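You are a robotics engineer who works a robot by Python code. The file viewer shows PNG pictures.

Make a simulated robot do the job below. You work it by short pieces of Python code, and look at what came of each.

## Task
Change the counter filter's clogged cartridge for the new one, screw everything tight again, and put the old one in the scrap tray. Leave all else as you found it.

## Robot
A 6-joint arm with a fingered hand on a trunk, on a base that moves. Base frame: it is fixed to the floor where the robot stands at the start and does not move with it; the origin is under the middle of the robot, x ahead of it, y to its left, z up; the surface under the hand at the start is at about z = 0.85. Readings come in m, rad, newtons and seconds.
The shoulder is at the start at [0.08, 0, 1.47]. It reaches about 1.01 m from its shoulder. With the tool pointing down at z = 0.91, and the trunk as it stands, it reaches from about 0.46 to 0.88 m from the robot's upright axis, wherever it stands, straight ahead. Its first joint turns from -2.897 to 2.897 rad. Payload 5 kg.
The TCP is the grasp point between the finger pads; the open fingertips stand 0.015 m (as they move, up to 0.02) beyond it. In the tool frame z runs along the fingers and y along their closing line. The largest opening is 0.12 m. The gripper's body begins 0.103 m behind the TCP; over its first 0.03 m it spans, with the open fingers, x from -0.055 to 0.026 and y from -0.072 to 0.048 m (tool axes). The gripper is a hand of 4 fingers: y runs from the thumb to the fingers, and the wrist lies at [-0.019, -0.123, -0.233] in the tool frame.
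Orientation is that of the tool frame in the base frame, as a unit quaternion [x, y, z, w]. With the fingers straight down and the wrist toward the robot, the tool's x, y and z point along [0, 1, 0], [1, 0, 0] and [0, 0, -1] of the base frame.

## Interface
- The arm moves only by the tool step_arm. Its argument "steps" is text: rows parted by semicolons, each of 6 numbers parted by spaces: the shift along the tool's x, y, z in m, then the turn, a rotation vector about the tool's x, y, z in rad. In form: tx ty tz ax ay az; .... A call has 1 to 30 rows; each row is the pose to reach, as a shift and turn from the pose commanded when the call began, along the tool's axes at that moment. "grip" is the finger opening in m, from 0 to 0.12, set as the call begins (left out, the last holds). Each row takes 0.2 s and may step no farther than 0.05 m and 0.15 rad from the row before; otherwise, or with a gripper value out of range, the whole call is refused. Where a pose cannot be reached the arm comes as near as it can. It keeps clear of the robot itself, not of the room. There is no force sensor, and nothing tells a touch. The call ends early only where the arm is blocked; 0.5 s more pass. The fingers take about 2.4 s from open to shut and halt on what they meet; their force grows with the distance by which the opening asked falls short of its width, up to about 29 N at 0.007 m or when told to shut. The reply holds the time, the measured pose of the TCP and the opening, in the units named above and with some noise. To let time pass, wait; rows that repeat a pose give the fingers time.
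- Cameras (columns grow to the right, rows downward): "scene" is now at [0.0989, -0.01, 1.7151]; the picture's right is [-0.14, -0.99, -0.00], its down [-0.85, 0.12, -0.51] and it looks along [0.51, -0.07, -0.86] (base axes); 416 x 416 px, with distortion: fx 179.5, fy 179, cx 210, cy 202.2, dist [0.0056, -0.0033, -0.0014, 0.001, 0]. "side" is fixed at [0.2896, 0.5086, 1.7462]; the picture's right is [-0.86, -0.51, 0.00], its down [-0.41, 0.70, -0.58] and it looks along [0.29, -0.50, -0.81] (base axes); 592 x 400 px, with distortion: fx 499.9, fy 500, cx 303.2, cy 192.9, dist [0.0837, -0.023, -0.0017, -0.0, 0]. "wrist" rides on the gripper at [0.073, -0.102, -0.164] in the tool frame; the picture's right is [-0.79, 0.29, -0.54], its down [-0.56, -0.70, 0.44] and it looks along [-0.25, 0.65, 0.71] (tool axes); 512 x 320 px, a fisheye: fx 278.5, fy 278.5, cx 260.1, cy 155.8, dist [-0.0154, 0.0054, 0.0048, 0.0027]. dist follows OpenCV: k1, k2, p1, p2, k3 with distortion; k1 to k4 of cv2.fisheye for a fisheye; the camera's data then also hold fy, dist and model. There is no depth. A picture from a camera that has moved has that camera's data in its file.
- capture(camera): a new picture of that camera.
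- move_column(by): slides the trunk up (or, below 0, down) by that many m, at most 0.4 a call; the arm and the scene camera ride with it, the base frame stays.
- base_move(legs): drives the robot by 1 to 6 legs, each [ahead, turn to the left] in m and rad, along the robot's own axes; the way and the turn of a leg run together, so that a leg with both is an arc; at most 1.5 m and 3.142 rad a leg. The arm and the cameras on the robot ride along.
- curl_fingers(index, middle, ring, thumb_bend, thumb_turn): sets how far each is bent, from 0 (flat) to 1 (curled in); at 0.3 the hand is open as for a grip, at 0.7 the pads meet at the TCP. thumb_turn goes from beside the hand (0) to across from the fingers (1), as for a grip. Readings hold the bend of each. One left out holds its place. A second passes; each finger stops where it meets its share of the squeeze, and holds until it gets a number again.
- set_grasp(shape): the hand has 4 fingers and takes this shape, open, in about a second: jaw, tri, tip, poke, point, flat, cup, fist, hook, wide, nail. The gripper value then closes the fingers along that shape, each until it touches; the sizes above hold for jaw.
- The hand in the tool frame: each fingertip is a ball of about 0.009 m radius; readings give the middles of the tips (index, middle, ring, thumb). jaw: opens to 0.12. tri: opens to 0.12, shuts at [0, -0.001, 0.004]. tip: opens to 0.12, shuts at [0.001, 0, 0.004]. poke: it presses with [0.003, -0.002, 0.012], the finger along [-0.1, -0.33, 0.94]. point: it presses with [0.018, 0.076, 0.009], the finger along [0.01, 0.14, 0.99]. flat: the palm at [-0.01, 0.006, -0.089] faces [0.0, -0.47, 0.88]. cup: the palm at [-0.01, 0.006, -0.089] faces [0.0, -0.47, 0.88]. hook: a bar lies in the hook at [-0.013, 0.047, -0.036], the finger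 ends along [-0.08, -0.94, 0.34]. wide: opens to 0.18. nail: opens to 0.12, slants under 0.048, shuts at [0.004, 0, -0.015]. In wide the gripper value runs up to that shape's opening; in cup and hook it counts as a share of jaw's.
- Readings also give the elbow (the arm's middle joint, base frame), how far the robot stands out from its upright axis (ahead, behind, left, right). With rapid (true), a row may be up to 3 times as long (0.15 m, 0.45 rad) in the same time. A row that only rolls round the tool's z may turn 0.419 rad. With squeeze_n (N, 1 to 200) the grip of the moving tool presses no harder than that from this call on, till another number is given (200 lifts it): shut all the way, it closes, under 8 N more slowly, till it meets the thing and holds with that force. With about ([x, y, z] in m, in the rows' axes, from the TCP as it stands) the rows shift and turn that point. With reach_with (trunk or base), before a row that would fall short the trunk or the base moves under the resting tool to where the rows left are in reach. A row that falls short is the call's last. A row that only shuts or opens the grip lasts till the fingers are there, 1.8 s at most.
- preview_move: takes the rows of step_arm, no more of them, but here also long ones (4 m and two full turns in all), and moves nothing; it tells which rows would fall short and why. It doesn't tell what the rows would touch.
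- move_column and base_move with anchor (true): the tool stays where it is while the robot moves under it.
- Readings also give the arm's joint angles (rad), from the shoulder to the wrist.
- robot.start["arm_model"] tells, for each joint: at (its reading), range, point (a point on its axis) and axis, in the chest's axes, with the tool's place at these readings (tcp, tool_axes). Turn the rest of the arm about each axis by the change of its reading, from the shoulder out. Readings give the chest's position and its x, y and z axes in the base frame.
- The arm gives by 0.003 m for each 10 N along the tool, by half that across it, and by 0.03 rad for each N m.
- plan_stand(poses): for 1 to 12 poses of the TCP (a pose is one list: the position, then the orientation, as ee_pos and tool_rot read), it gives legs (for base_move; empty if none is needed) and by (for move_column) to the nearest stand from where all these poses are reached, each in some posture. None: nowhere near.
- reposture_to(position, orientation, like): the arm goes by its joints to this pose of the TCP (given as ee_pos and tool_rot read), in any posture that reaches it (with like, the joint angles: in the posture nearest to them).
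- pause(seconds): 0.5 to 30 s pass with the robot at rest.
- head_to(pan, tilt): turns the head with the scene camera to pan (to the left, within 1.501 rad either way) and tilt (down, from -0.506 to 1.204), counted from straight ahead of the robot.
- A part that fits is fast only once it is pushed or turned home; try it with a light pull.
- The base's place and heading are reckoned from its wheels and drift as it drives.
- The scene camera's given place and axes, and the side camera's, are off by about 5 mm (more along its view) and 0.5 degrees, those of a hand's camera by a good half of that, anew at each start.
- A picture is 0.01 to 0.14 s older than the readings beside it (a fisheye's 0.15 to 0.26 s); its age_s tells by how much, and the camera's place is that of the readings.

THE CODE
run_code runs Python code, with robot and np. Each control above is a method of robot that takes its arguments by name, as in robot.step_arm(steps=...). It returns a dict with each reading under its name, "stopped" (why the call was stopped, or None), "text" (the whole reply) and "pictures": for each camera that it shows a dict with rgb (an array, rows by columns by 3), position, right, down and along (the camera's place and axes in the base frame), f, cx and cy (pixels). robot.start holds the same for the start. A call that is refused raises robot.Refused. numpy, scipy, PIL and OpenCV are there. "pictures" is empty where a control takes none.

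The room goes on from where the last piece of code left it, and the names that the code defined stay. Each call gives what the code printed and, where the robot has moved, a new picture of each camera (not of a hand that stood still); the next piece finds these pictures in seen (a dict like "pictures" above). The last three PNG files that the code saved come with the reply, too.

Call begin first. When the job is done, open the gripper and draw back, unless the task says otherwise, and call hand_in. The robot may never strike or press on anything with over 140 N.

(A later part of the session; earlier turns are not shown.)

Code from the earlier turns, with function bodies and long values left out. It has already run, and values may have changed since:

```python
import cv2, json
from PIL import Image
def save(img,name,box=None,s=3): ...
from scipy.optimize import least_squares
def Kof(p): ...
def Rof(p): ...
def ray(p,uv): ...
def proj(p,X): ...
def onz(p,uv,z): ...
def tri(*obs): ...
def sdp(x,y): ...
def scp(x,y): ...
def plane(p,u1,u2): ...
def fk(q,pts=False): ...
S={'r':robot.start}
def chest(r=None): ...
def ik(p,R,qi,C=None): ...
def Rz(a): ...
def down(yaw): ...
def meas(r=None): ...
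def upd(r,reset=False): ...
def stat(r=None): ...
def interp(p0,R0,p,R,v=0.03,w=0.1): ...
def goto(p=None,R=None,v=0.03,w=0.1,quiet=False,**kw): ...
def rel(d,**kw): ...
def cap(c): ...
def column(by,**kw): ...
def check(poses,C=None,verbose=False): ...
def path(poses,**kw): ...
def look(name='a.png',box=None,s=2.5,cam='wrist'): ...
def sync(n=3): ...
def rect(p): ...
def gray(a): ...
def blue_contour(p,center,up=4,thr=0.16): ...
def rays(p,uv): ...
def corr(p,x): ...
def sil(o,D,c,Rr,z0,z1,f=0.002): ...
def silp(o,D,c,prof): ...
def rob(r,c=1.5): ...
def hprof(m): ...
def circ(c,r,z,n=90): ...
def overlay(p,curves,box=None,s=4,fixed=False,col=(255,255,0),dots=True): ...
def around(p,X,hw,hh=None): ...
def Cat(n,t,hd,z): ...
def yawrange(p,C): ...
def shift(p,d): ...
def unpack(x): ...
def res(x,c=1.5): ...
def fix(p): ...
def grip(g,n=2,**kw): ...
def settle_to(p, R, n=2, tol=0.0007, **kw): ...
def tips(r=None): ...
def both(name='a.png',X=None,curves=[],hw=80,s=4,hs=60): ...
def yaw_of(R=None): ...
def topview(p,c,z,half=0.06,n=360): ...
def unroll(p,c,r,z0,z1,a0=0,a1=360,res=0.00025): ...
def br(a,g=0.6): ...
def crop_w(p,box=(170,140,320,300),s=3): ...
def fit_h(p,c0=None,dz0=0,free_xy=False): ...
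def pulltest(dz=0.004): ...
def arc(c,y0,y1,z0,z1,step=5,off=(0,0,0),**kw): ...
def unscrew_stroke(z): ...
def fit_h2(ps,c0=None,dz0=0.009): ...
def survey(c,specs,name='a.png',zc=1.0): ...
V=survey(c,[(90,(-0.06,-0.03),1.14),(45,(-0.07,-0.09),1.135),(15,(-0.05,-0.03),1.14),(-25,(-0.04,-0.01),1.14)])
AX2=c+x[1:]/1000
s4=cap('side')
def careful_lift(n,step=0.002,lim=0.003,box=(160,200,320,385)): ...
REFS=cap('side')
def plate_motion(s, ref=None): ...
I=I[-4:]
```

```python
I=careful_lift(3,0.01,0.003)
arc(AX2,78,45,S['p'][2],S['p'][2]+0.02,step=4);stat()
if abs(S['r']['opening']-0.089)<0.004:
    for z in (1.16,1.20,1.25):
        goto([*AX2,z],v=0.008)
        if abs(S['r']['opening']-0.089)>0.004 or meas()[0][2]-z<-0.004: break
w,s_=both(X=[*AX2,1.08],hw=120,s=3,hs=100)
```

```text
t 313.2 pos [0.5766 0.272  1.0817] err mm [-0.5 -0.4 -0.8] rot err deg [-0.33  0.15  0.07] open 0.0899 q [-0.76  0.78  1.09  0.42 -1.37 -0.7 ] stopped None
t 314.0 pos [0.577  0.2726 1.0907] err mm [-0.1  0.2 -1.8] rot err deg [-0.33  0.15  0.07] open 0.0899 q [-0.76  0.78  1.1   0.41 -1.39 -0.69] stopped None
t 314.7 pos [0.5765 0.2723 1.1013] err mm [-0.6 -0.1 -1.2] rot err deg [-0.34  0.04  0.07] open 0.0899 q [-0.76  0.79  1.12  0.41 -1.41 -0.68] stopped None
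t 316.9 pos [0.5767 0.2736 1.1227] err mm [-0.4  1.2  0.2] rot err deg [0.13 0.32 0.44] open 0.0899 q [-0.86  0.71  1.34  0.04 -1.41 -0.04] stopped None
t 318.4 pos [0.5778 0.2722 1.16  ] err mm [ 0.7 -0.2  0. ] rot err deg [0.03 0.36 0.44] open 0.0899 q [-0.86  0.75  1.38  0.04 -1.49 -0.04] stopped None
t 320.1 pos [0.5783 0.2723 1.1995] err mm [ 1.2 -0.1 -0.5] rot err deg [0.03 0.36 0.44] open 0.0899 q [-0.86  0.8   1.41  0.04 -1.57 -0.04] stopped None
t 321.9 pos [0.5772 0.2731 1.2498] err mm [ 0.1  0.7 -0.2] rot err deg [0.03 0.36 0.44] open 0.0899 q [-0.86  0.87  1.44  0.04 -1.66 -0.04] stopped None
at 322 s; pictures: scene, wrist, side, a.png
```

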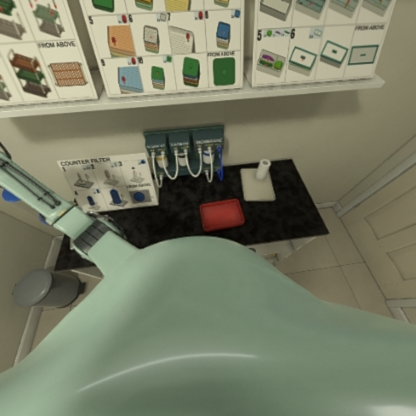

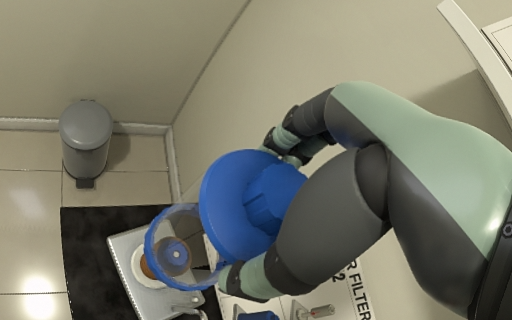

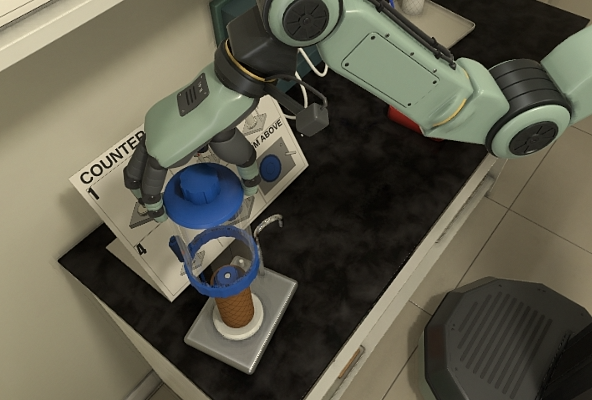

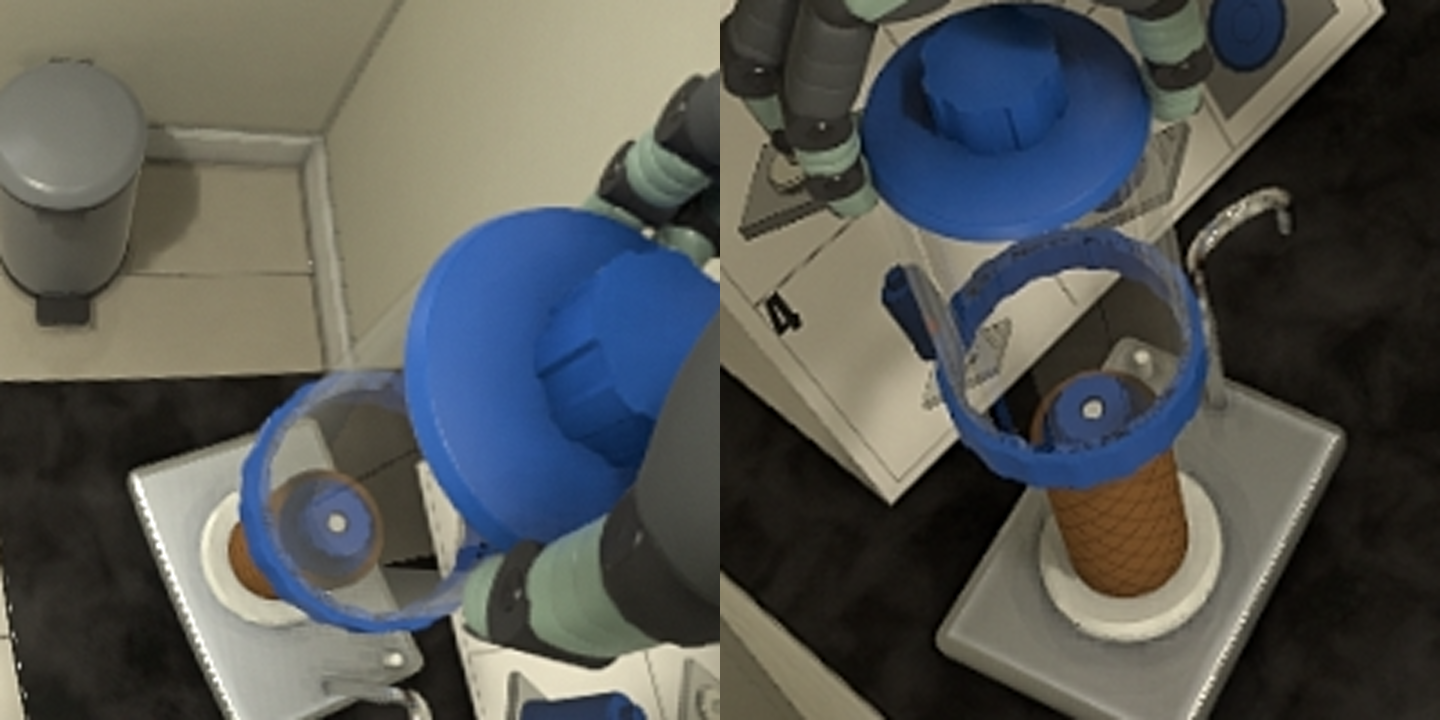

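```python
bw=around(w,[*AX2,1.08],120);bs=around(s_,[*AX2,1.08],100)
print('stud',tri((fix(w),(bw[0]+337.5/3-.33,bw[1]+523/3-.33)),(fix(s_),(bs[0]+(1093-720)/3.6-.36,bs[1]+410/3.6-.36))))
print('spout apex',tri((fix(s4),(273,217)),(fix(V[1]),proj(fix(V[1]),[0.60,0.15,1.02])[0])))
PH=np.array([0.535,-0.17])
for yaw in (0,10,20):
    ps=interp(S['p'],S['R'],[0.53,0.05,1.25],down(25))+interp(np.array([0.53,0.05,1.25]),down(25),[*PH,1.16],down(yaw))+interp(np.array([*PH,1.16]),down(yaw),[*PH,1.02],down(yaw))
    print(yaw,check(ps,verbose=True))
Image.fromarray(overlay(s_,[circ(PH,0.052,0.85)],(200,0,592,300),3)).save('a.png')
```

```text
stud (array([0.5784, 0.2735, 1.0365]), [0.0001, 0.0001])
spout apex (array([0.5762, 0.1502, 1.0503]), [0.0057, 0.0057])
ik err 0.0084 margin 0.0 q [-0.26  0.04  2.08 -0.09 -1.47  0.12] elbow [ 0.104 -0.234  1.111] wrist [ 0.412 -0.189  1.253]
0 False
ik err 0.0084 margin 0.0 q [-0.2   0.04  2.07  0.05 -1.47 -0.08] elbow [ 0.107 -0.237  1.112] wrist [ 0.417 -0.211  1.253]
10 False
ik err 0.0084 margin 0.0 q [-0.15  0.06  2.05  0.19 -1.49 -0.27] elbow [ 0.114 -0.24   1.113] wrist [ 0.426 -0.23   1.253]
20 False
at 322 s; pictures: a.png
```

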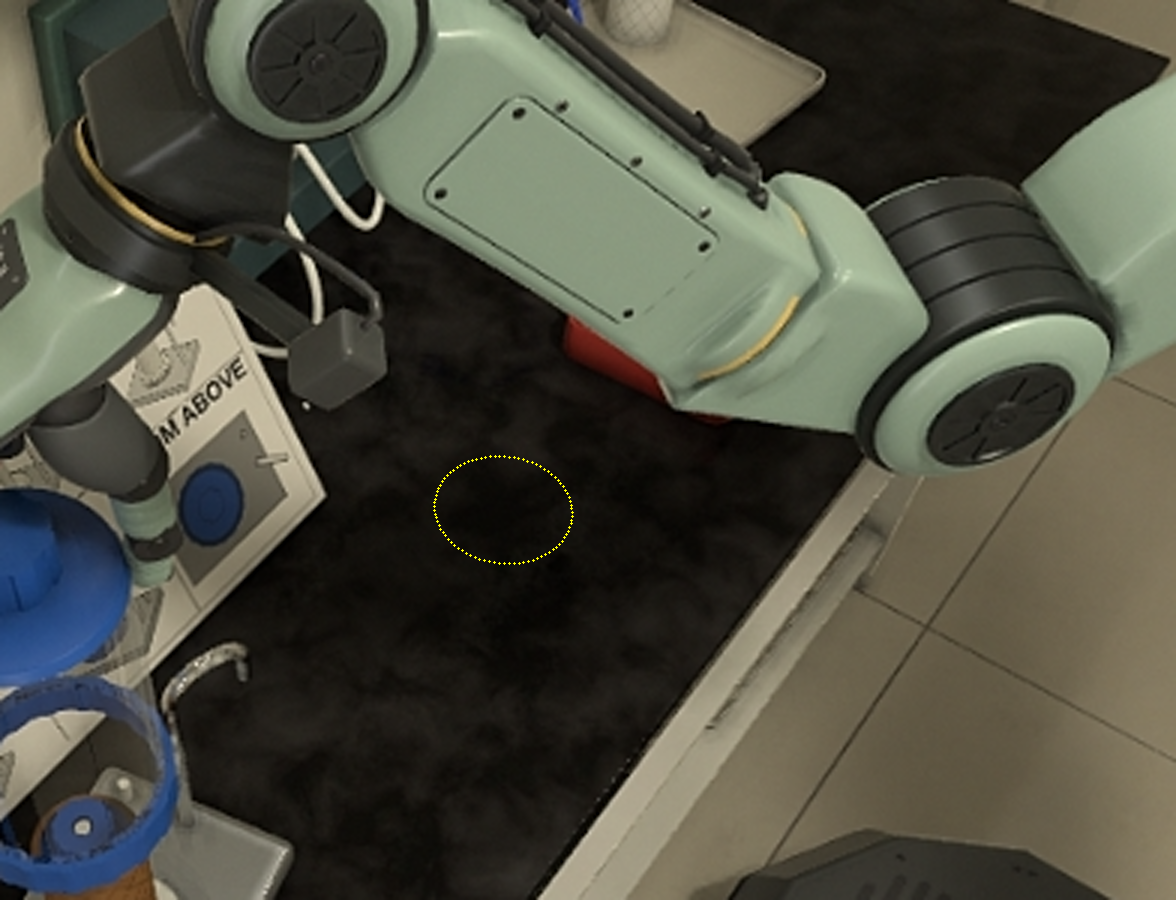

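```python
def column(by,**kw):
    pe,Re=meas();dp=S['p']-pe
    r=robot.move_column(by=by,**kw);upd(r,True);print('column',r['stopped'],r['chest position'],r['ee_pos'],r['opening']);return r
column(0.035,anchor=True)
def route(wps,v=0.02,w=0.07,**kw):
    ps=[];p0,R0=S['p'],S['R']
    for p,R in wps:
        p=np.array(p,float);R=down(R) if np.isscalar(R) else R
        ps+=interp(p0,R0,p,R,v,w);p0,R0=p,R
    r=path(ps,**kw);stat();return r
route([([0.55,0.15,1.25],35),([0.56,0.03,1.24],25),([0.55,-0.06,1.17],15),([*PH,1.12],10),([*PH,1.045],10)],v=0.018)
w,s_=both(X=[*PH,0.95],hw=120,s=3,hs=100,curves=[circ(PH,0.052,0.85)])
```

```text
column None [-0.0271, -0.2333, 1.5496] [0.5774, 0.2736, 1.2492] 0.0899
t 331.3 pos [ 0.533  -0.1709  1.0455] err mm [-2.  -0.9  0.5] rot err deg [-0.07 -0.09 -0.02] open 0.0898 q [-0.21  0.03  2.06  0.05 -1.44 -0.08] stopped None
at 332 s; pictures: scene, wrist, side, a.png
```

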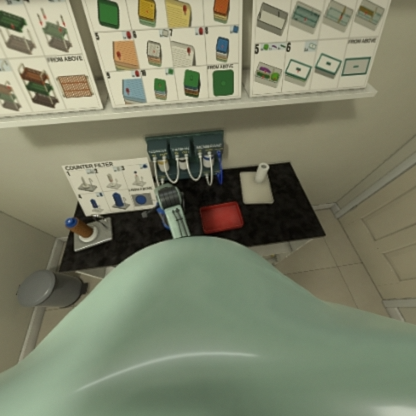

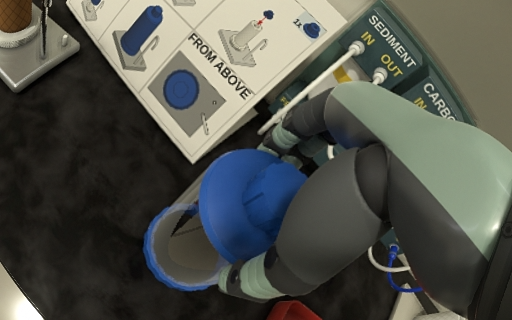

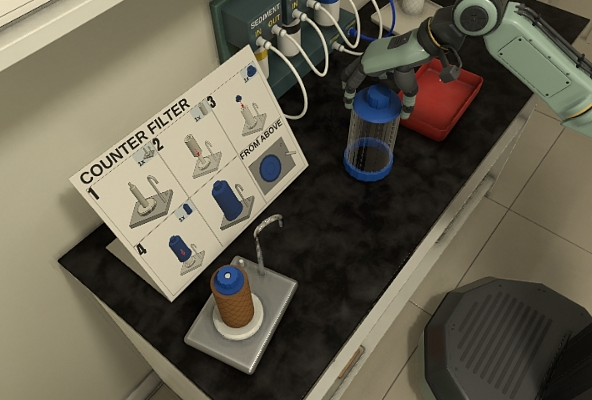

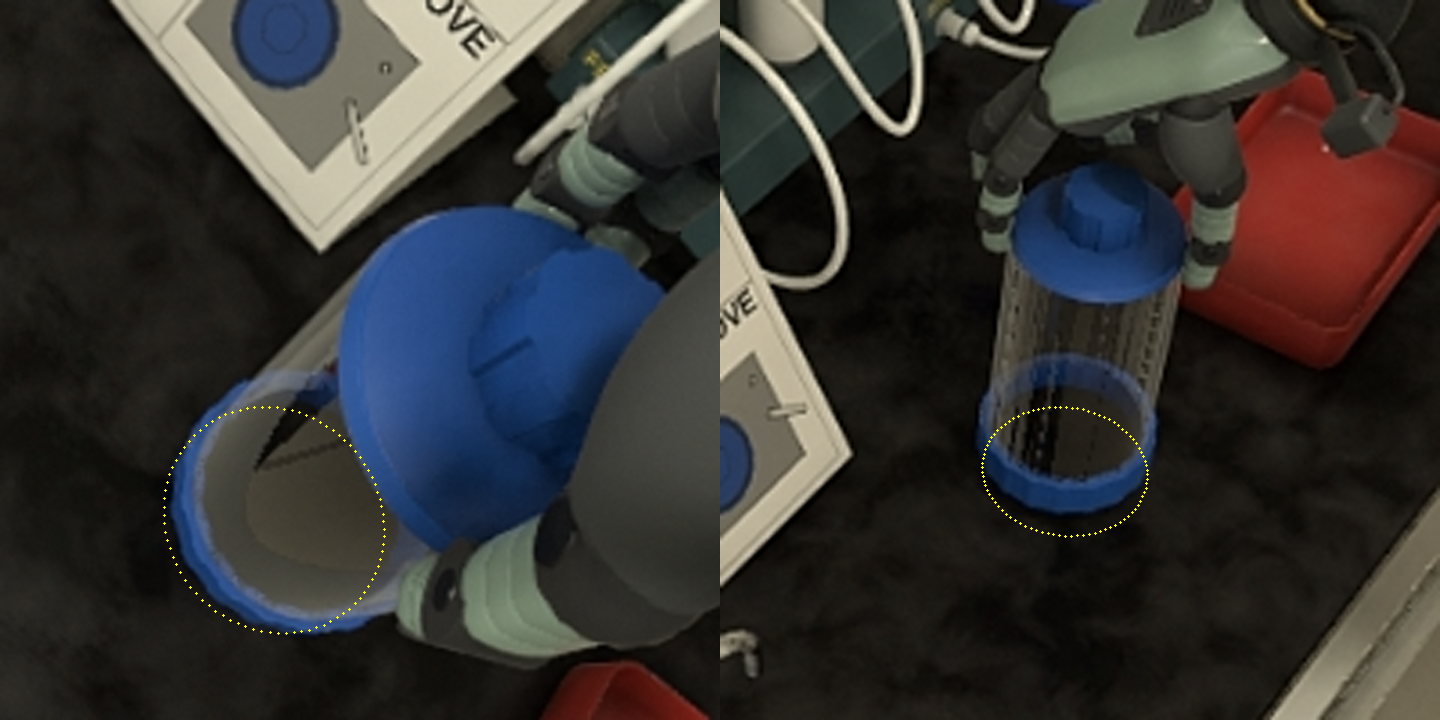

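```python
def descend(zmin,step=0.0015,lim=0.002,e0=0.0,verbose=True,**kw):
    log=[]
    while S['p'][2]-step>zmin-1e-6:
        rel([0,0,-step],v=step,quiet=True,**kw);pm=meas()[0];e=pm[2]-S['p'][2]-e0;log.append((round(pm[2],4),round(e*1000,1)))
        if e>lim:
            if verbose: print('contact',log)
            return True
    if verbose: print('no contact',log)
    return False
goto([*PH,1.031],v=0.005)
ok=descend(1.008,lim=0.0022);stat()
both(X=[*PH,0.95],hw=120,s=3,hs=100,curves=[circ(PH,0.052,0.85)]);
```

```text
t 332.6 pos [ 0.5344 -0.1711  1.0323] err mm [-0.6 -1.1  1.3] rot err deg [-0.07 -0.09 -0.02] open 0.0898 q [-0.21  0.02  2.03  0.05 -1.4  -0.08] stopped None
contact [(np.float64(1.0307), np.float64(1.2)), (np.float64(1.0278), np.float64(-0.2)), (np.float64(1.0271), np.float64(0.6)), (np.float64(1.0255), np.float64(0.5)), (np.float64(1.025), np.float64(1.5)), (np.float64(1.0254), np.float64(3.4))]
t 337.4 pos [ 0.5352 -0.1708  1.0254] err mm [ 0.2 -0.8  3.4] rot err deg [-0.22 -0.26 -0.02] open 0.0877 q [-0.21  0.01  2.02  0.05 -1.38 -0.08] stopped None
at 338 s; pictures: scene, wrist, side, a.png
```

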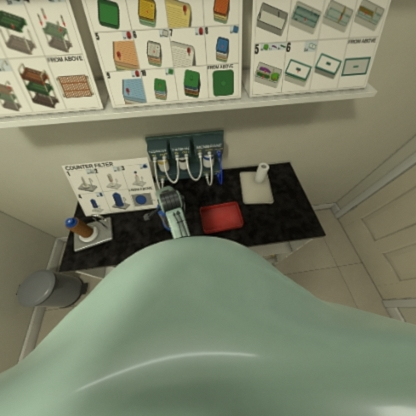

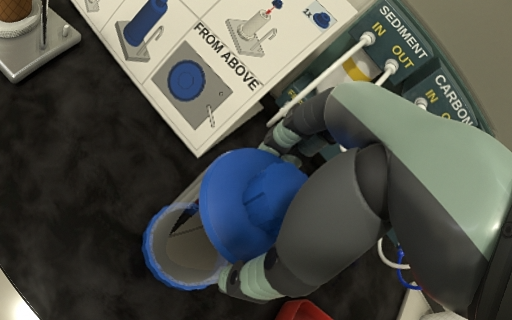

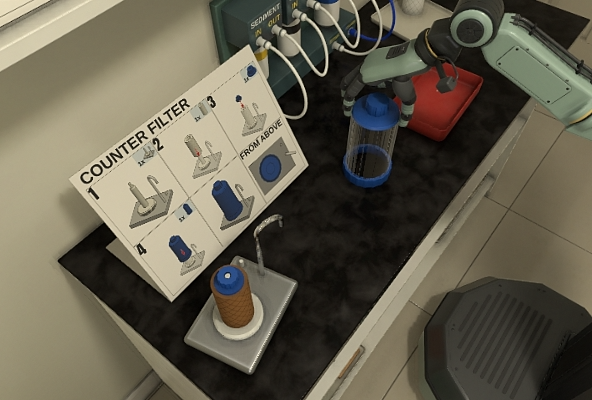

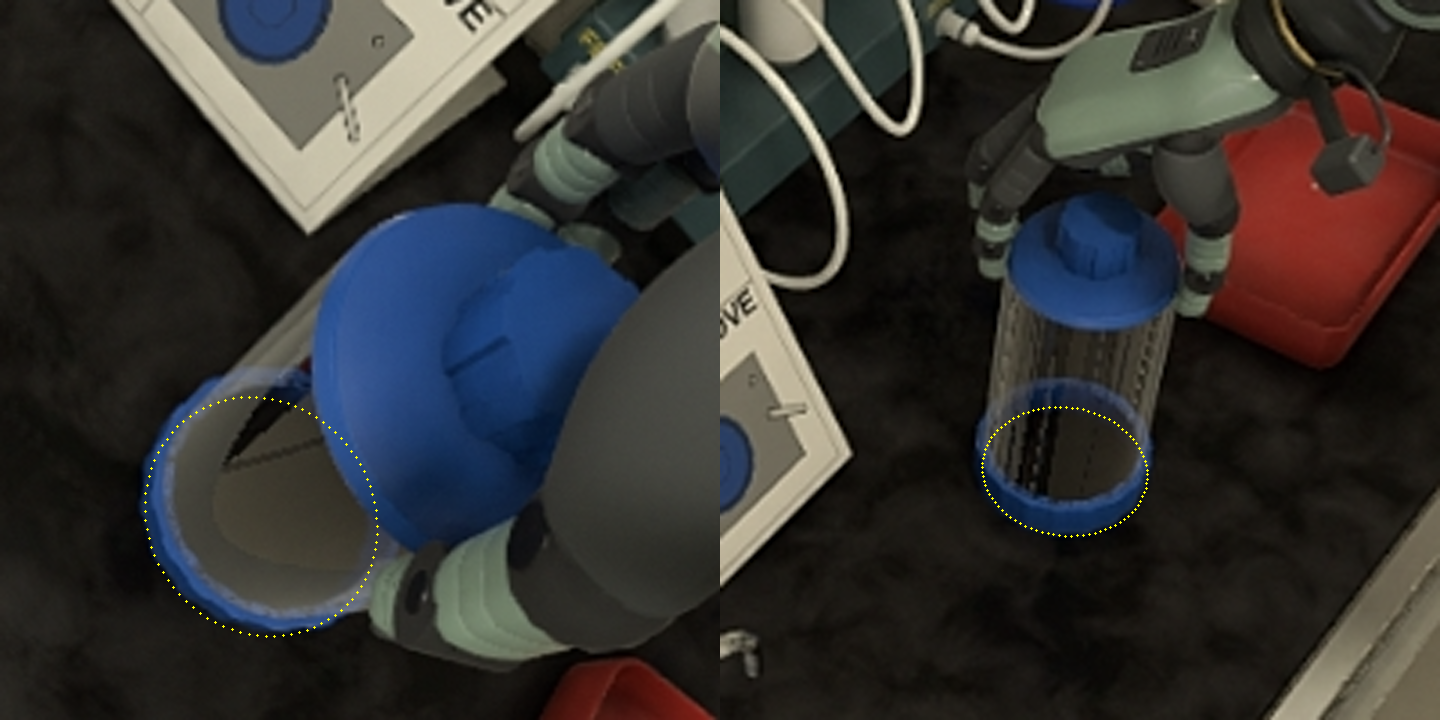

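```python
rel([0,0,0.002],v=0.002,quiet=True)
WH_HELD=S['w']
grip(0.12,1);upd(robot.pause(seconds=0.5));stat()
goto([*PH,1.115],v=0.015)
route([([0.54,0.05,1.125],25)],v=0.03)
grip(0.07,1)
V=survey(AX2,[(40,(-0.06,-0.11),1.10),(45,(-0.04,-0.03),1.09),(90,(-0.04,-0.02),1.09),(10,(-0.04,-0.02),1.085),(-25,(-0.035,-0.01),1.085)])
ims=[overlay(p,[],around(p,[*AX2,1.01],50),5) for p in V]+[overlay(s_,[],around(s_,[*AX2,1.01],25),10)]
Image.fromarray(np.vstack([np.hstack(ims[:3]),np.hstack(ims[3:])])).save('a.png')
```

```text
t 340.7 pos [ 0.5337 -0.1707  1.0248] err mm [-1.3 -0.7  0.8] rot err deg [-0.22 -0.26 -0.02] open 0.1135 q [-0.21  0.01  2.02  0.05 -1.38 -0.08] stopped None
t 342.8 pos [ 0.534  -0.1719  1.1158] err mm [-1.  -1.9  0.8] rot err deg [-0.22 -0.26 -0.02] open 0.1135 q [-0.2   0.12  2.19  0.05 -1.66 -0.07] stopped None
t 345.1 pos [0.5403 0.0496 1.1234] err mm [ 0.3 -0.4 -1.6] rot err deg [-0.12 -0.19 -0.35] open 0.1135 q [-0.65  0.3   1.96 -0.06 -1.61  0.07] stopped None
at 360 s; pictures: scene, wrist, side, a.png
```

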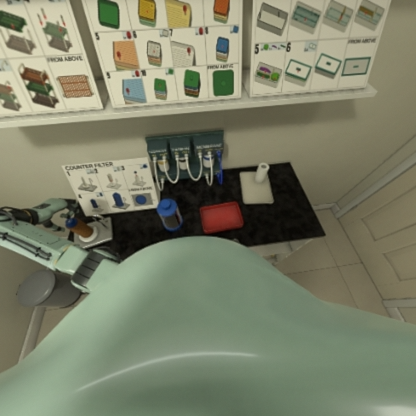

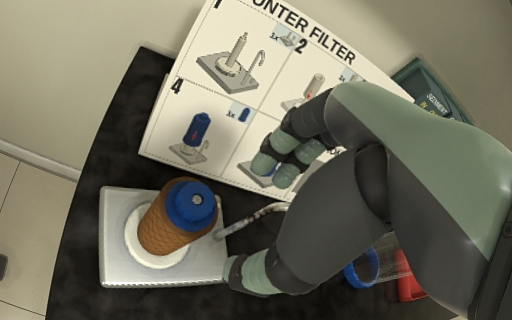

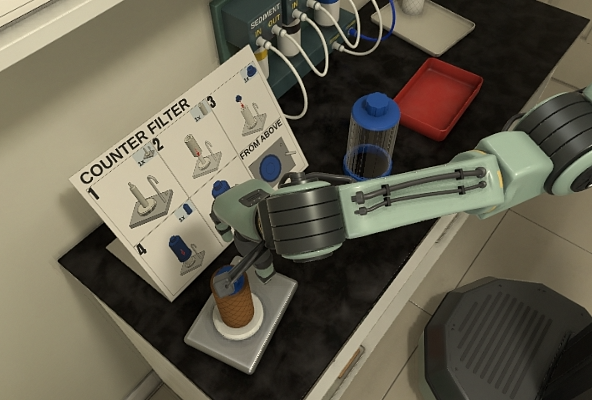

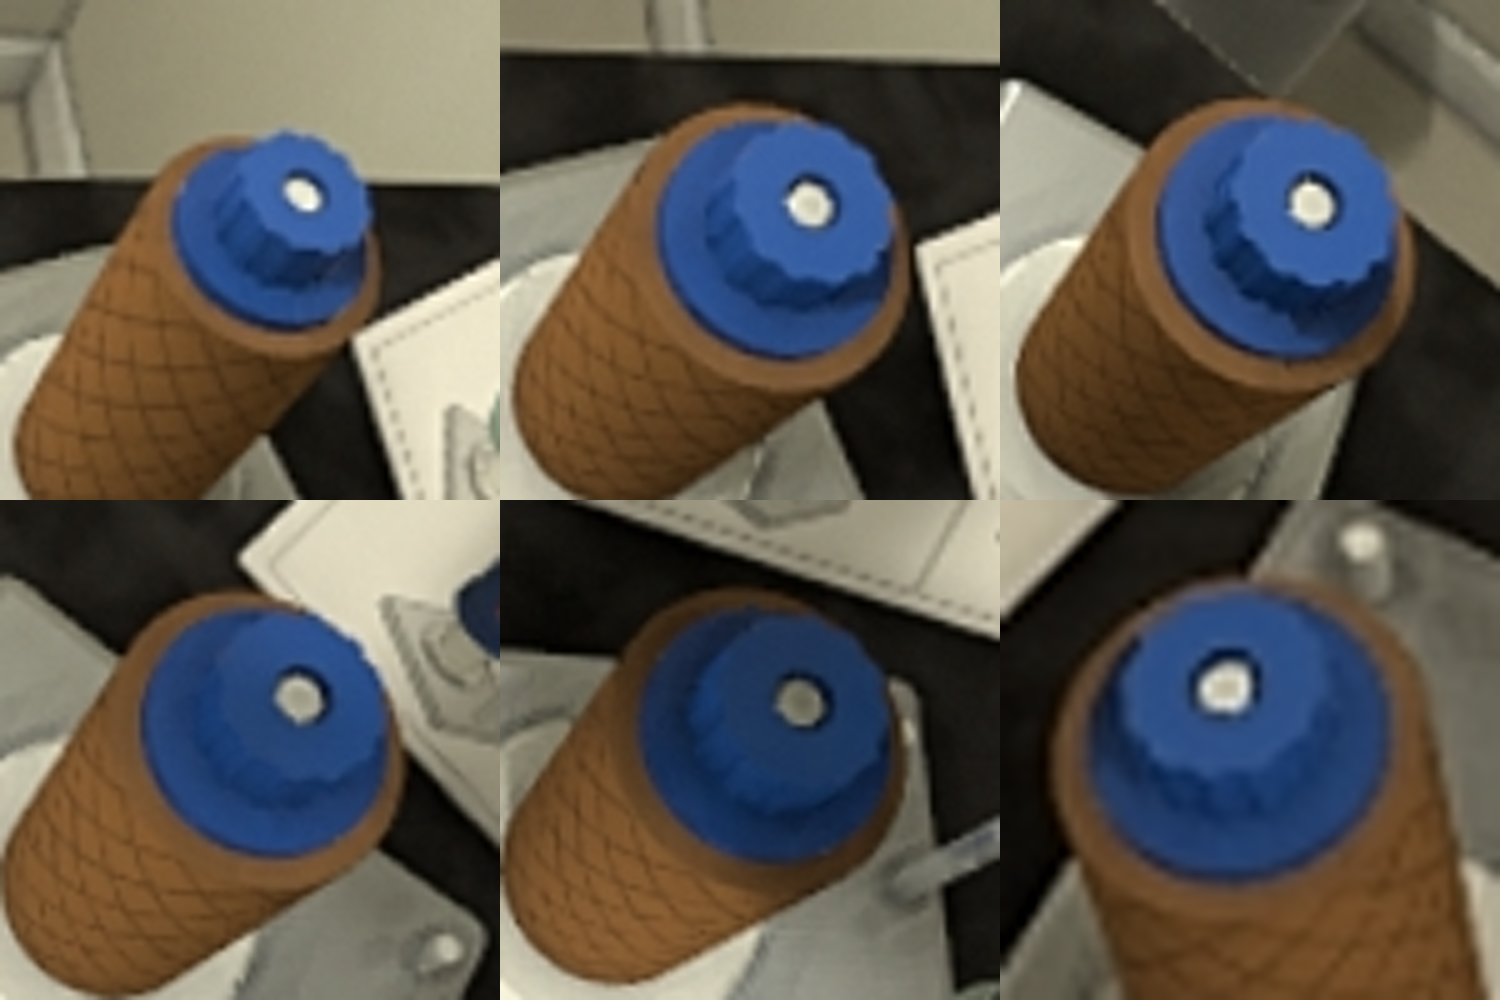

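```python
def white_centroid(p,X,rad=5):
    u=proj(fix(p),X)[0];a=p['rgb'].astype(float)
    for it in range(3):
        yy,xx=np.mgrid[:a.shape[0],:a.shape[1]];m=np.hypot(xx-u[0],yy-u[1])<rad
        v=a[...,0]*m;v=np.clip(v-0.45*v.max(),0,None);v=np.minimum(v,0.5*v.max());u=np.array([(v*xx).sum(),(v*yy).sum()])/v.sum()
    return u
ST0=np.array([0.5784,0.2735,1.0365])
obs=[(fix(p),white_centroid(p,ST0,7)) for p in V]
ST,e=tri(*obs);print(ST,e)
print(tri(*obs,(fix(s_),white_centroid(s_,ST0,4))))
def fitprof(ps,c0,prof_f,x0,cz,step=3,thr=0.16):
    Q=[fix(p) for p in ps];D=[rays(p,blue_contour(p,[*c0,cz],thr=thr)[::step])@Rof(q).T for p,q in zip(ps,Q)]
    def f(x):
        dv=x[2+len(x0):].reshape(-1,2)
        return np.concatenate([rob(silp(q['position'],d,x[:2]+v,prof_f(x[2:2+len(x0)]))/0.0005,1.0) for q,d,v in zip(Q,D,dv)]+[dv.ravel()/0.0002])
    s=least_squares(f,np.r_[c0,x0,np.zeros(2*len(ps))],x_scale=0.001);return s.x[:2],s.x[2:2+len(x0)],s.x[2+len(x0):].reshape(-1,2)
def nprof(m): return [(m[0],m[1]),(m[0],m[1]+0.003),(m[2],m[1]+0.0035),(m[2],m[3])]
c,NM,dv=fitprof(V,ST[:2],nprof,[0.023,1.016,0.015,1.036],1.025);print(c,NM,dv*1000)
cs=[circ(c,r,z,40) for r,z in nprof(NM)]+[circ(c,0.028,NM[1]),circ(c,0.028,0.888),circ(c,0.041,0.886),circ(c,0.004,ST[2],12)]
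ims=[overlay(p,cs,around(p,[*AX2,0.98],62),4) for p in V]+[overlay(s_,cs,around(s_,[*AX2,0.96],62),4)]
Image.fromarray(np.vstack([np.hstack(ims[:3]),np.hstack(ims[3:])])).save('a.png')
```

```text
[0.5779 0.2732 1.0361] [0.0008, 0.001, 0.001, 0.0007, 0.0005]
(array([0.5781, 0.2732, 1.0361]), [0.0009, 0.0009, 0.001, 0.0008, 0.0005, 0.0007])
[0.5777 0.2731] [0.0233 1.0173 0.016  1.0369] [[-0.6841 -0.5905]
 [ 0.6583 -0.7173]
 [ 0.1947  1.1245]
 [-0.2689  0.6361]
 [ 0.0999 -0.4528]]
at 360 s; pictures: a.png
```

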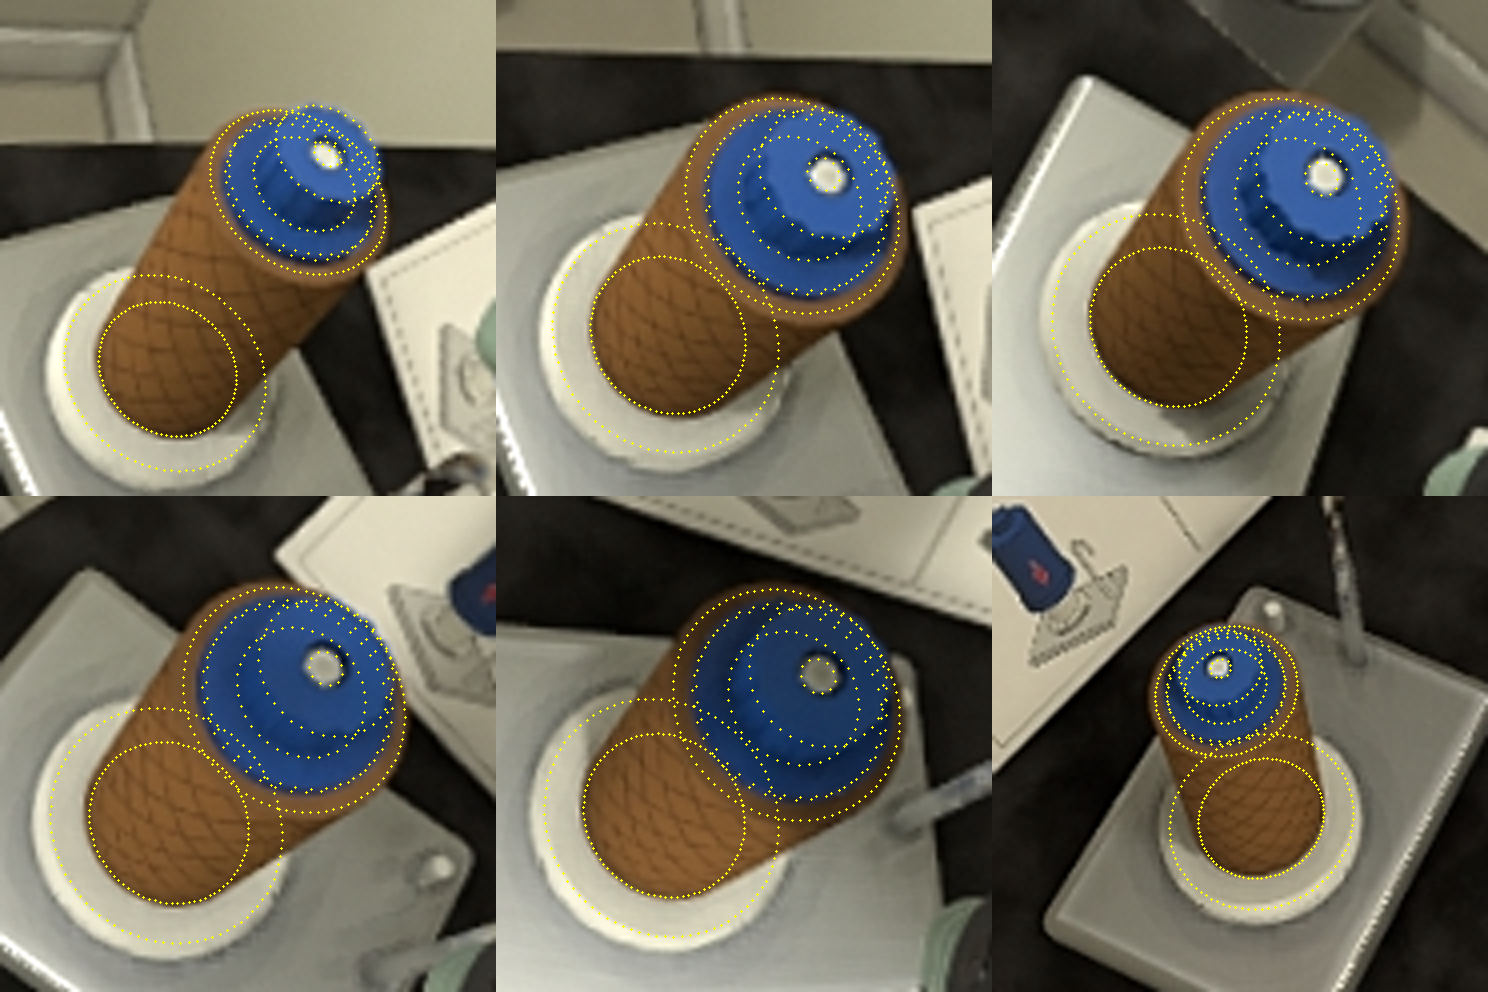

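```python
AX2=ST[:2].copy()
f=fix(s_);B=onz(f,(261.5,274),0.872);print('spout base',B,np.linalg.norm(B[:2]-AX2))
for z in (0.98,1.0,1.02,1.04): print(z,proj(f,[[B[0],B[1],z],[B[0],B[1]-0.03,z]]))
OFF=np.array([0,0.001,0])
def at(c,z,yaw,off=None): 
    R=down(yaw);return np.array([*c,z])-R@(OFF if off is None else np.array(off)),R
grip(0.052,1,squeeze_n=10)
settle_to(*at(AX2,1.065,-10))
goto(*at(AX2,1.0348,-10),v=0.006)
both('a.png',curves=[circ(AX2,0.016,1.037,24),tips()],hw=60,s=6,hs=45)
grip(0.016,2,squeeze_n=10);upd(robot.pause(seconds=0.5));stat();print(S['r']['fingertips'])
w,s_=both('b.png',curves=[circ(AX2,0.016,1.037,24),tips()],hw=60,s=6,hs=45)
```

```text
spout base [0.5891 0.1816 0.872 ] 0.09225253232358917
0.98 [[257.2199 246.044 ]
 [266.6233 233.3623]]
1.0 [[256.3295 240.2503]
 [265.9202 227.4387]]
1.02 [[255.4039 234.2359]
 [265.1897 221.2928]]
1.04 [[254.4409 227.9875]
 [264.4301 214.9112]]
t 363.8 pos [0.5765 0.2731 1.0655] err mm [-0.4 -0.3  0.5] rot err deg [0.   0.   0.02] open 0.0516 q [-1.03  0.78  0.94 -0.57 -1.41  1.09] stopped None
t 365.3 pos [0.5766 0.2732 1.0342] err mm [-0.3 -0.2 -0.6] rot err deg [0.   0.   0.02] open 0.0516 q [-1.03  0.78  0.86 -0.58 -1.34  1.14] stopped None
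t 368.0 pos [0.5777 0.2718 1.0352] err mm [ 0.8 -1.6  0.4] rot err deg [ 0.06 -0.25  0.02] open 0.0235 q [-1.03  0.78  0.86 -0.58 -1.34  1.14] stopped None
[[0.0121, 0.0212, 0.005], [-0.011, 0.0196, 0.0038], [-0.033, -0.0058, -0.0774], [0.0002, -0.0227, 0.0028]]
at 369 s; pictures: scene, wrist, side, a.png, b.png
```

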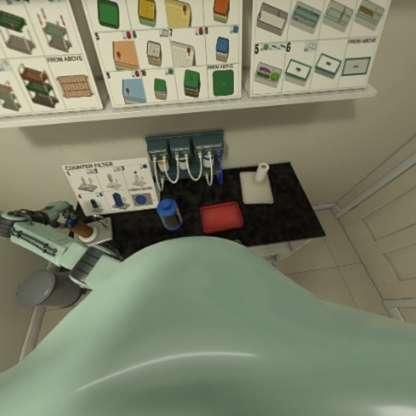

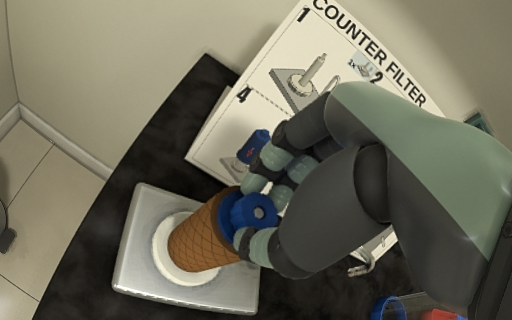

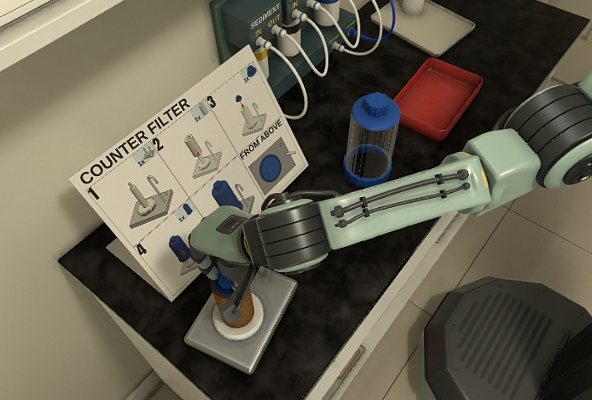

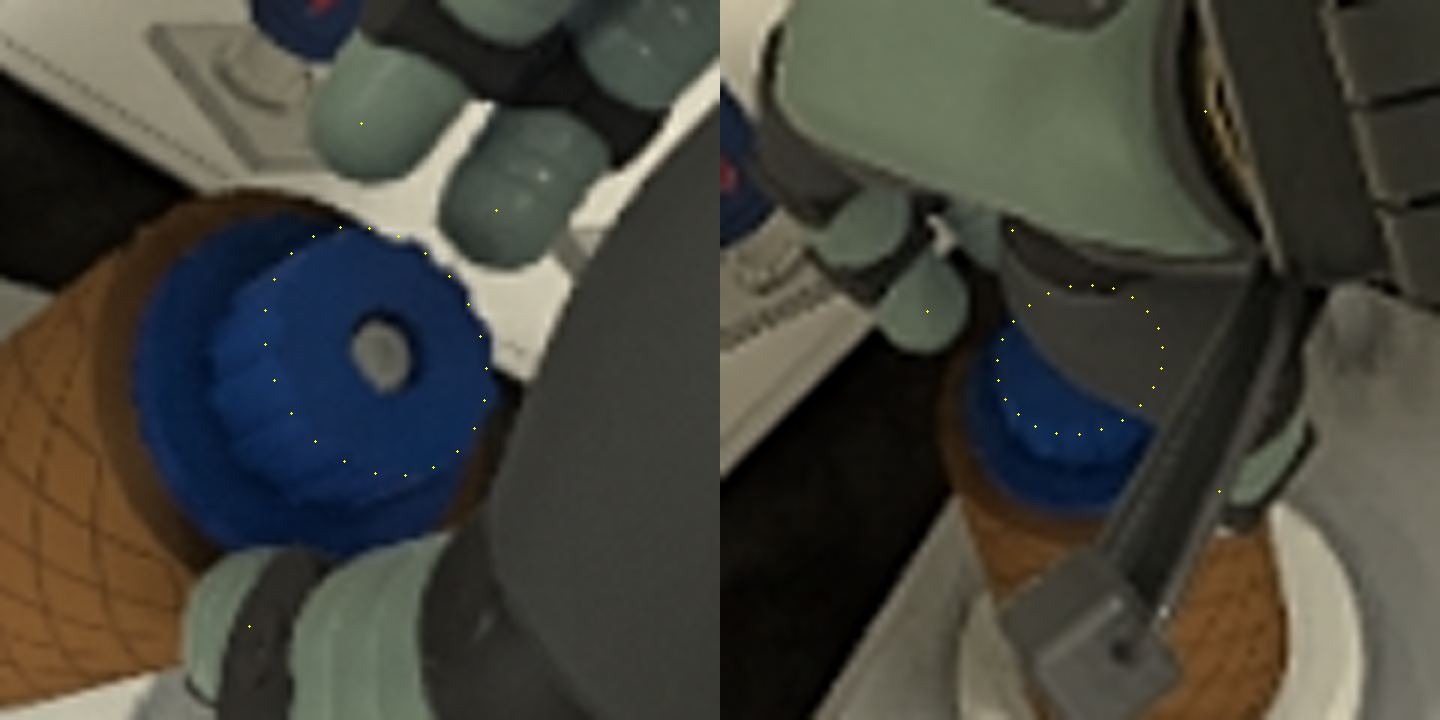

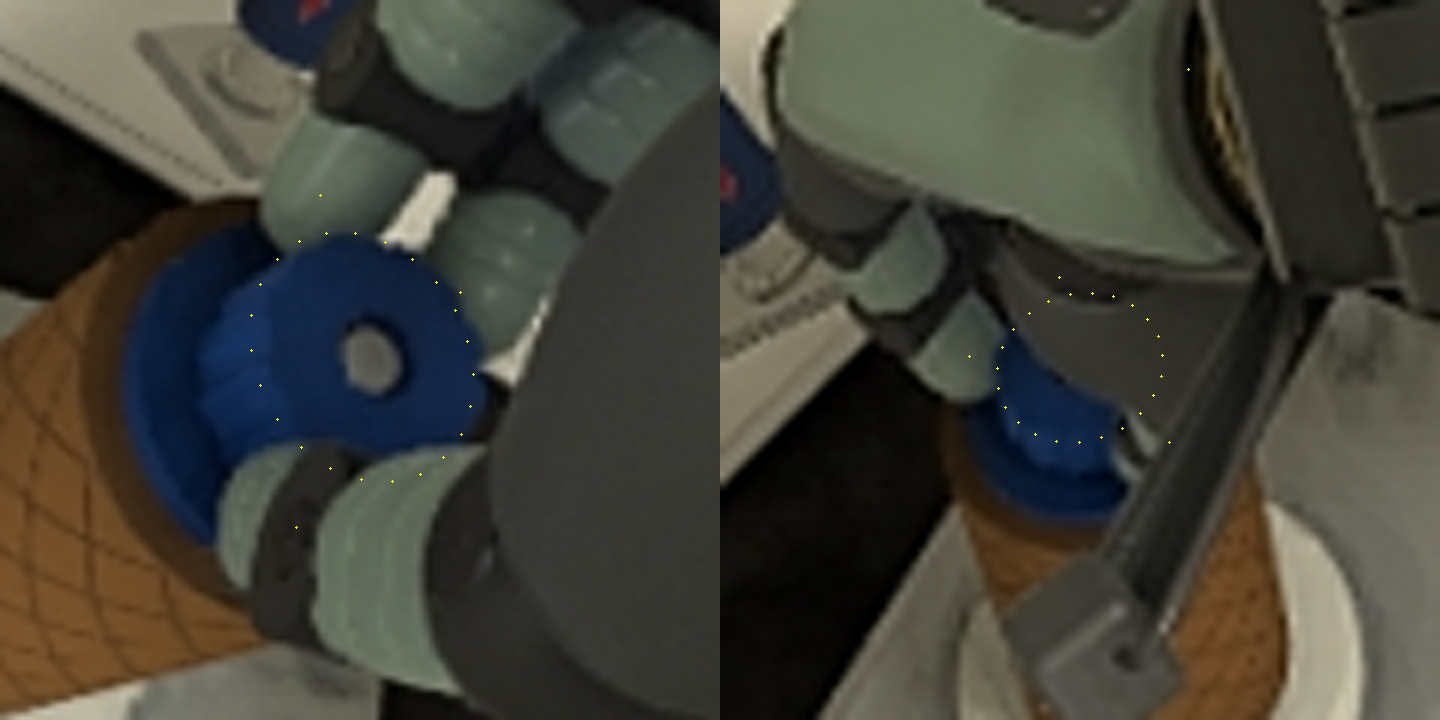

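```python
grip(0.016,1,squeeze_n=20);upd(robot.pause(seconds=0.5));stat()
NB_=(205,170,305,270)
ims=[crop_w(cap('wrist'),NB_,3)]
for y in (-5,0,5,10,15,25,35):
    goto(*at(AX2,1.0348,y),w=0.045);ft=np.array(S['r']['fingertips']);pm=plate_motion(cap('side'));print('   plate',pm,ft[[0,1,3]].ravel())
    upd(robot.pause(seconds=0.5));ims.append(crop_w(cap('wrist'),NB_,3))
    if abs(ft[3,0])>0.005 or S['r']['opening']<0.019 or (pm is not None and abs(pm[2])>1.5): break
while len(ims)<8: ims.append(ims[0]*0)
Image.fromarray(np.vstack([np.hstack(ims[:4]),np.hstack(ims[4:])])).save('a.png')
```

```text
t 369.6 pos [0.5774 0.2723 1.0349] err mm [ 0.5 -1.1  0.1] rot err deg [-0.01 -0.16  0.18] open 0.0226 q [-1.03  0.78  0.86 -0.58 -1.34  1.14] stopped None
t 370.3 pos [0.5775 0.272  1.0349] err mm [ 0.6 -1.3  0.1] rot err deg [-0.08 -0.08 -0.11] open 0.0226 q [-1.02  0.74  0.91 -0.55 -1.31  1.04] stopped None
   plate [ 0.1 -0.  -0. ] [ 0.0111  0.0184  0.0047 -0.012   0.0183  0.004   0.0011 -0.0217  0.0036]
t 371.5 pos [0.5775 0.2719 1.035 ] err mm [ 0.6 -1.3  0.2] rot err deg [-0.16 -0.   -0.16] open 0.0225 q [-1.01  0.72  0.96 -0.51 -1.28  0.94] stopped None
   plate [ 0.1 -0.1 -0. ] [ 0.0113  0.0203  0.0052 -0.012   0.0183  0.004   0.0011 -0.0217  0.0036]
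t 372.7 pos [0.5776 0.2719 1.035 ] err mm [ 0.7 -1.2  0.2] rot err deg [-0.08 -0.08 -0.22] open 0.0223 q [-1.    0.7   1.01 -0.47 -1.25  0.84] stopped None
   plate [ 0.1 -0.1 -0. ] [ 0.0113  0.0193  0.005  -0.012   0.0183  0.004   0.0011 -0.0217  0.0036]
t 374.0 pos [0.5773 0.2722 1.035 ] err mm [ 0.4 -0.8  0.2] rot err deg [ 0.01 -0.16  0.07] open 0.0223 q [-0.98  0.67  1.05 -0.42 -1.22  0.73] stopped None
   plate [ 0.  -0.1 -0.1] [ 0.0113  0.0193  0.005  -0.012   0.0183  0.004  -0.0003 -0.0211  0.0032]
t 375.1 pos [0.5775 0.2721 1.035 ] err mm [ 0.6 -0.8  0.2] rot err deg [ 0.07  0.09 -0.14] open 0.0222 q [-0.96  0.66  1.08 -0.36 -1.2   0.62] stopped None
   plate [ 0.  -0.  -0.1] [ 0.0113  0.0193  0.005  -0.012   0.0183  0.004  -0.0003 -0.0211  0.0032]
t 376.6 pos [0.5775 0.272  1.035 ] err mm [ 0.5 -0.8  0.2] rot err deg [ 0.29 -0.18 -0.19] open 0.0222 q [-0.93  0.63  1.12 -0.25 -1.15  0.41] stopped None
   plate [ 0.   0.  -0.1] [ 0.0113  0.0193  0.005  -0.012   0.0183  0.004  -0.0007 -0.0207  0.0027]
t 378.1 pos [0.5777 0.2717 1.0353] err mm [ 0.6 -0.9  0.5] rot err deg [ 0.1  -0.31 -0.03] open 0.0211 q [-0.9   0.62  1.14 -0.11 -1.12  0.18] stopped None
   plate [ 0.1 -0.  -0. ] [ 0.0122  0.0192  0.0052 -0.012   0.0183  0.004   0.0004 -0.0216  0.0036]
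at 379 s; pictures: scene, wrist, side, a.png
```

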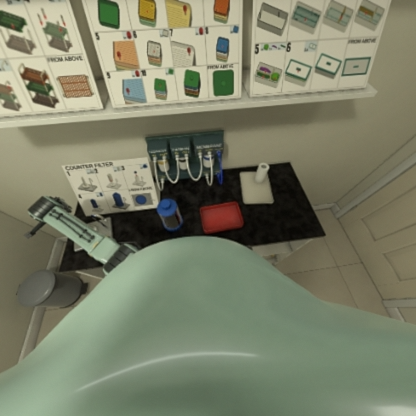

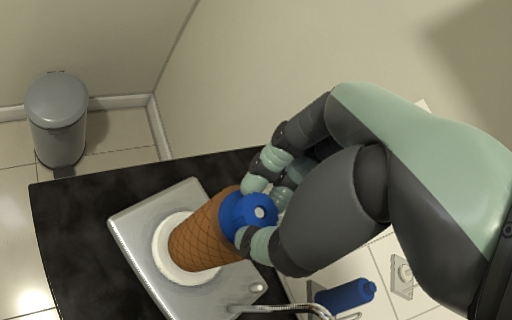

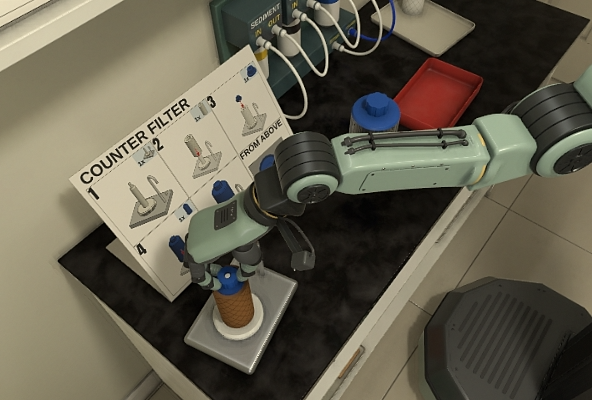

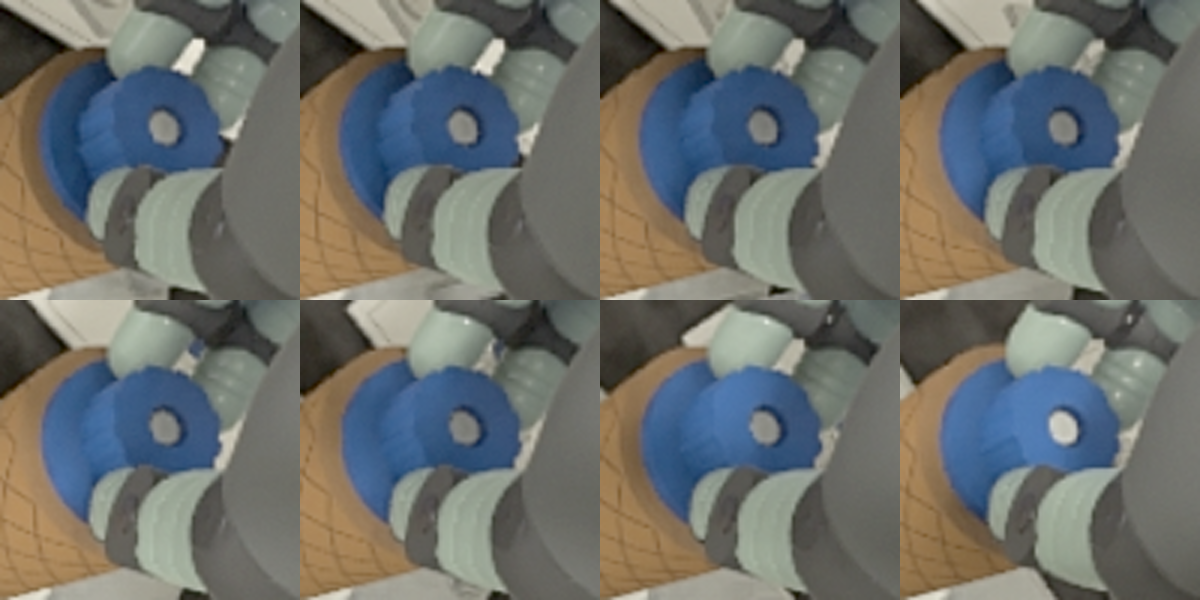

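```python
arc(AX2,35,90,1.0348,1.0352,off=OFF);stat()
upd(robot.pause(seconds=0.5));ims=[crop_w(cap('wrist'),NB_,3)]
grip(0.046,1);upd(robot.pause(seconds=0.5))
column(-0.06,anchor=True)
settle_to(*at(AX2,1.0352,90))
NT=100;ZN=1.0352
def nut_unstroke(z):
    arc(AX2,90,-20,S['p'][2],z,step=7.5,off=OFF)
    grip(0.016,1,squeeze_n=16);upd(robot.pause(seconds=0.5));stat();z0=meas()[0][2]
    im0=crop_w(cap('wrist'),NB_,3)
    for y0,y1,za,zb in ((-20,35,z,z+0.001),(35,90,z+0.001,z+0.0015)):
        arc(AX2,y0,y1,za,zb,off=OFF);ft=np.array(S['r']['fingertips'])
        if abs(ft[3,0])>0.004 or S['r']['opening']<0.019: stat();print('grip changed',ft);return None,im0,crop_w(cap('wrist'),NB_,3)
    stat();z1=meas()[0][2]
    rel([0,0,0.002],v=0.002,quiet=True);upd(robot.pause(seconds=0.5));z2=meas()[0][2]
    im1=crop_w(cap('wrist'),NB_,3);print('rise in stroke',round((z1-z0)*1000,1),'pull',round((z2-z1)*1000,1),'plate',plate_motion(cap('side')))
    return z2-z1,im0,im1
for k in range(3):
    d,a,b=nut_unstroke(ZN);NT+=110;ims+=[a,b];print('NT',NT)
    if d is None or d>0.0011: break
    ZN+=0.0004;rel([0,0,-0.003],v=0.003,quiet=True);grip(0.046,1);upd(robot.pause(seconds=0.5))
while len(ims)<8: ims.append(ims[0]*0)
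Image.fromarray(np.vstack([np.hstack(ims[:4]),np.hstack(ims[4:])])).save('a.png')
```

```text
t 381.2 pos [0.5786 0.2716 1.0353] err mm [ 0.7 -0.6  0.1] rot err deg [ 0.34 -0.23  0.  ] open 0.0211 q [-0.74  0.85  0.72  0.55 -1.2  -1.05] stopped None
column None [-0.028, -0.2322, 1.4907] [0.5787, 0.2717, 1.0352] 0.0475
t 387.9 pos [0.5763 0.2717 1.0349] err mm [-1.6 -0.5 -0.3] rot err deg [ 0.11  0.11 -0.11] open 0.0475 q [-0.74  0.84  0.9   0.52 -1.36 -0.96] stopped None
t 393.2 pos [0.576  0.2721 1.0354] err mm [-1.  -1.4  0.2] rot err deg [-0.06 -0.32  0.05] open 0.0249 q [-1.05  0.84  0.89 -0.62 -1.53  1.24] stopped None
t 398.5 pos [0.5776 0.2709 1.0358] err mm [-0.3 -1.3 -0.9] rot err deg [ 0.34 -0.    0.11] open 0.0237 q [-0.74  0.84  0.9   0.53 -1.36 -0.96] stopped None
rise in stroke 0.4 pull 0.3 plate [ 0. -0.  0.]
NT 210
t 408.2 pos [0.5765 0.2736 1.0349] err mm [-0.5  0.1 -0.7] rot err deg [-0.15 -0.38  0.05] open 0.0318 q [-1.05  0.85  0.89 -0.62 -1.52  1.24] stopped None
t 413.4 pos [0.577  0.2729 1.0365] err mm [-0.9  0.7 -0.6] rot err deg [ 0.34 -0.34  0.11] open 0.0289 q [-0.74  0.83  0.91  0.53 -1.35 -0.96] stopped None
rise in stroke 1.6 pull 0.1 plate [-0. -0.  0.]
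NT 320
t 421.8 pos [0.5769 0.2735 1.0363] err mm [-0.1 -0.   0.3] rot err deg [ 0.13 -0.19 -0.04] open 0.0252 q [-1.05  0.84  0.89 -0.62 -1.53  1.24] stopped None
t 427.0 pos [0.5784 0.2723 1.0372] err mm [ 0.5  0.1 -0.3] rot err deg [ 0.23 -0.34 -0.23] open 0.0236 q [-0.74  0.84  0.92  0.52 -1.36 -0.96] stopped None
rise in stroke 0.9 pull 0.3 plate [-0. -0.  0.]
NT 430
at 431 s; pictures: scene, wrist, side, a.png
```

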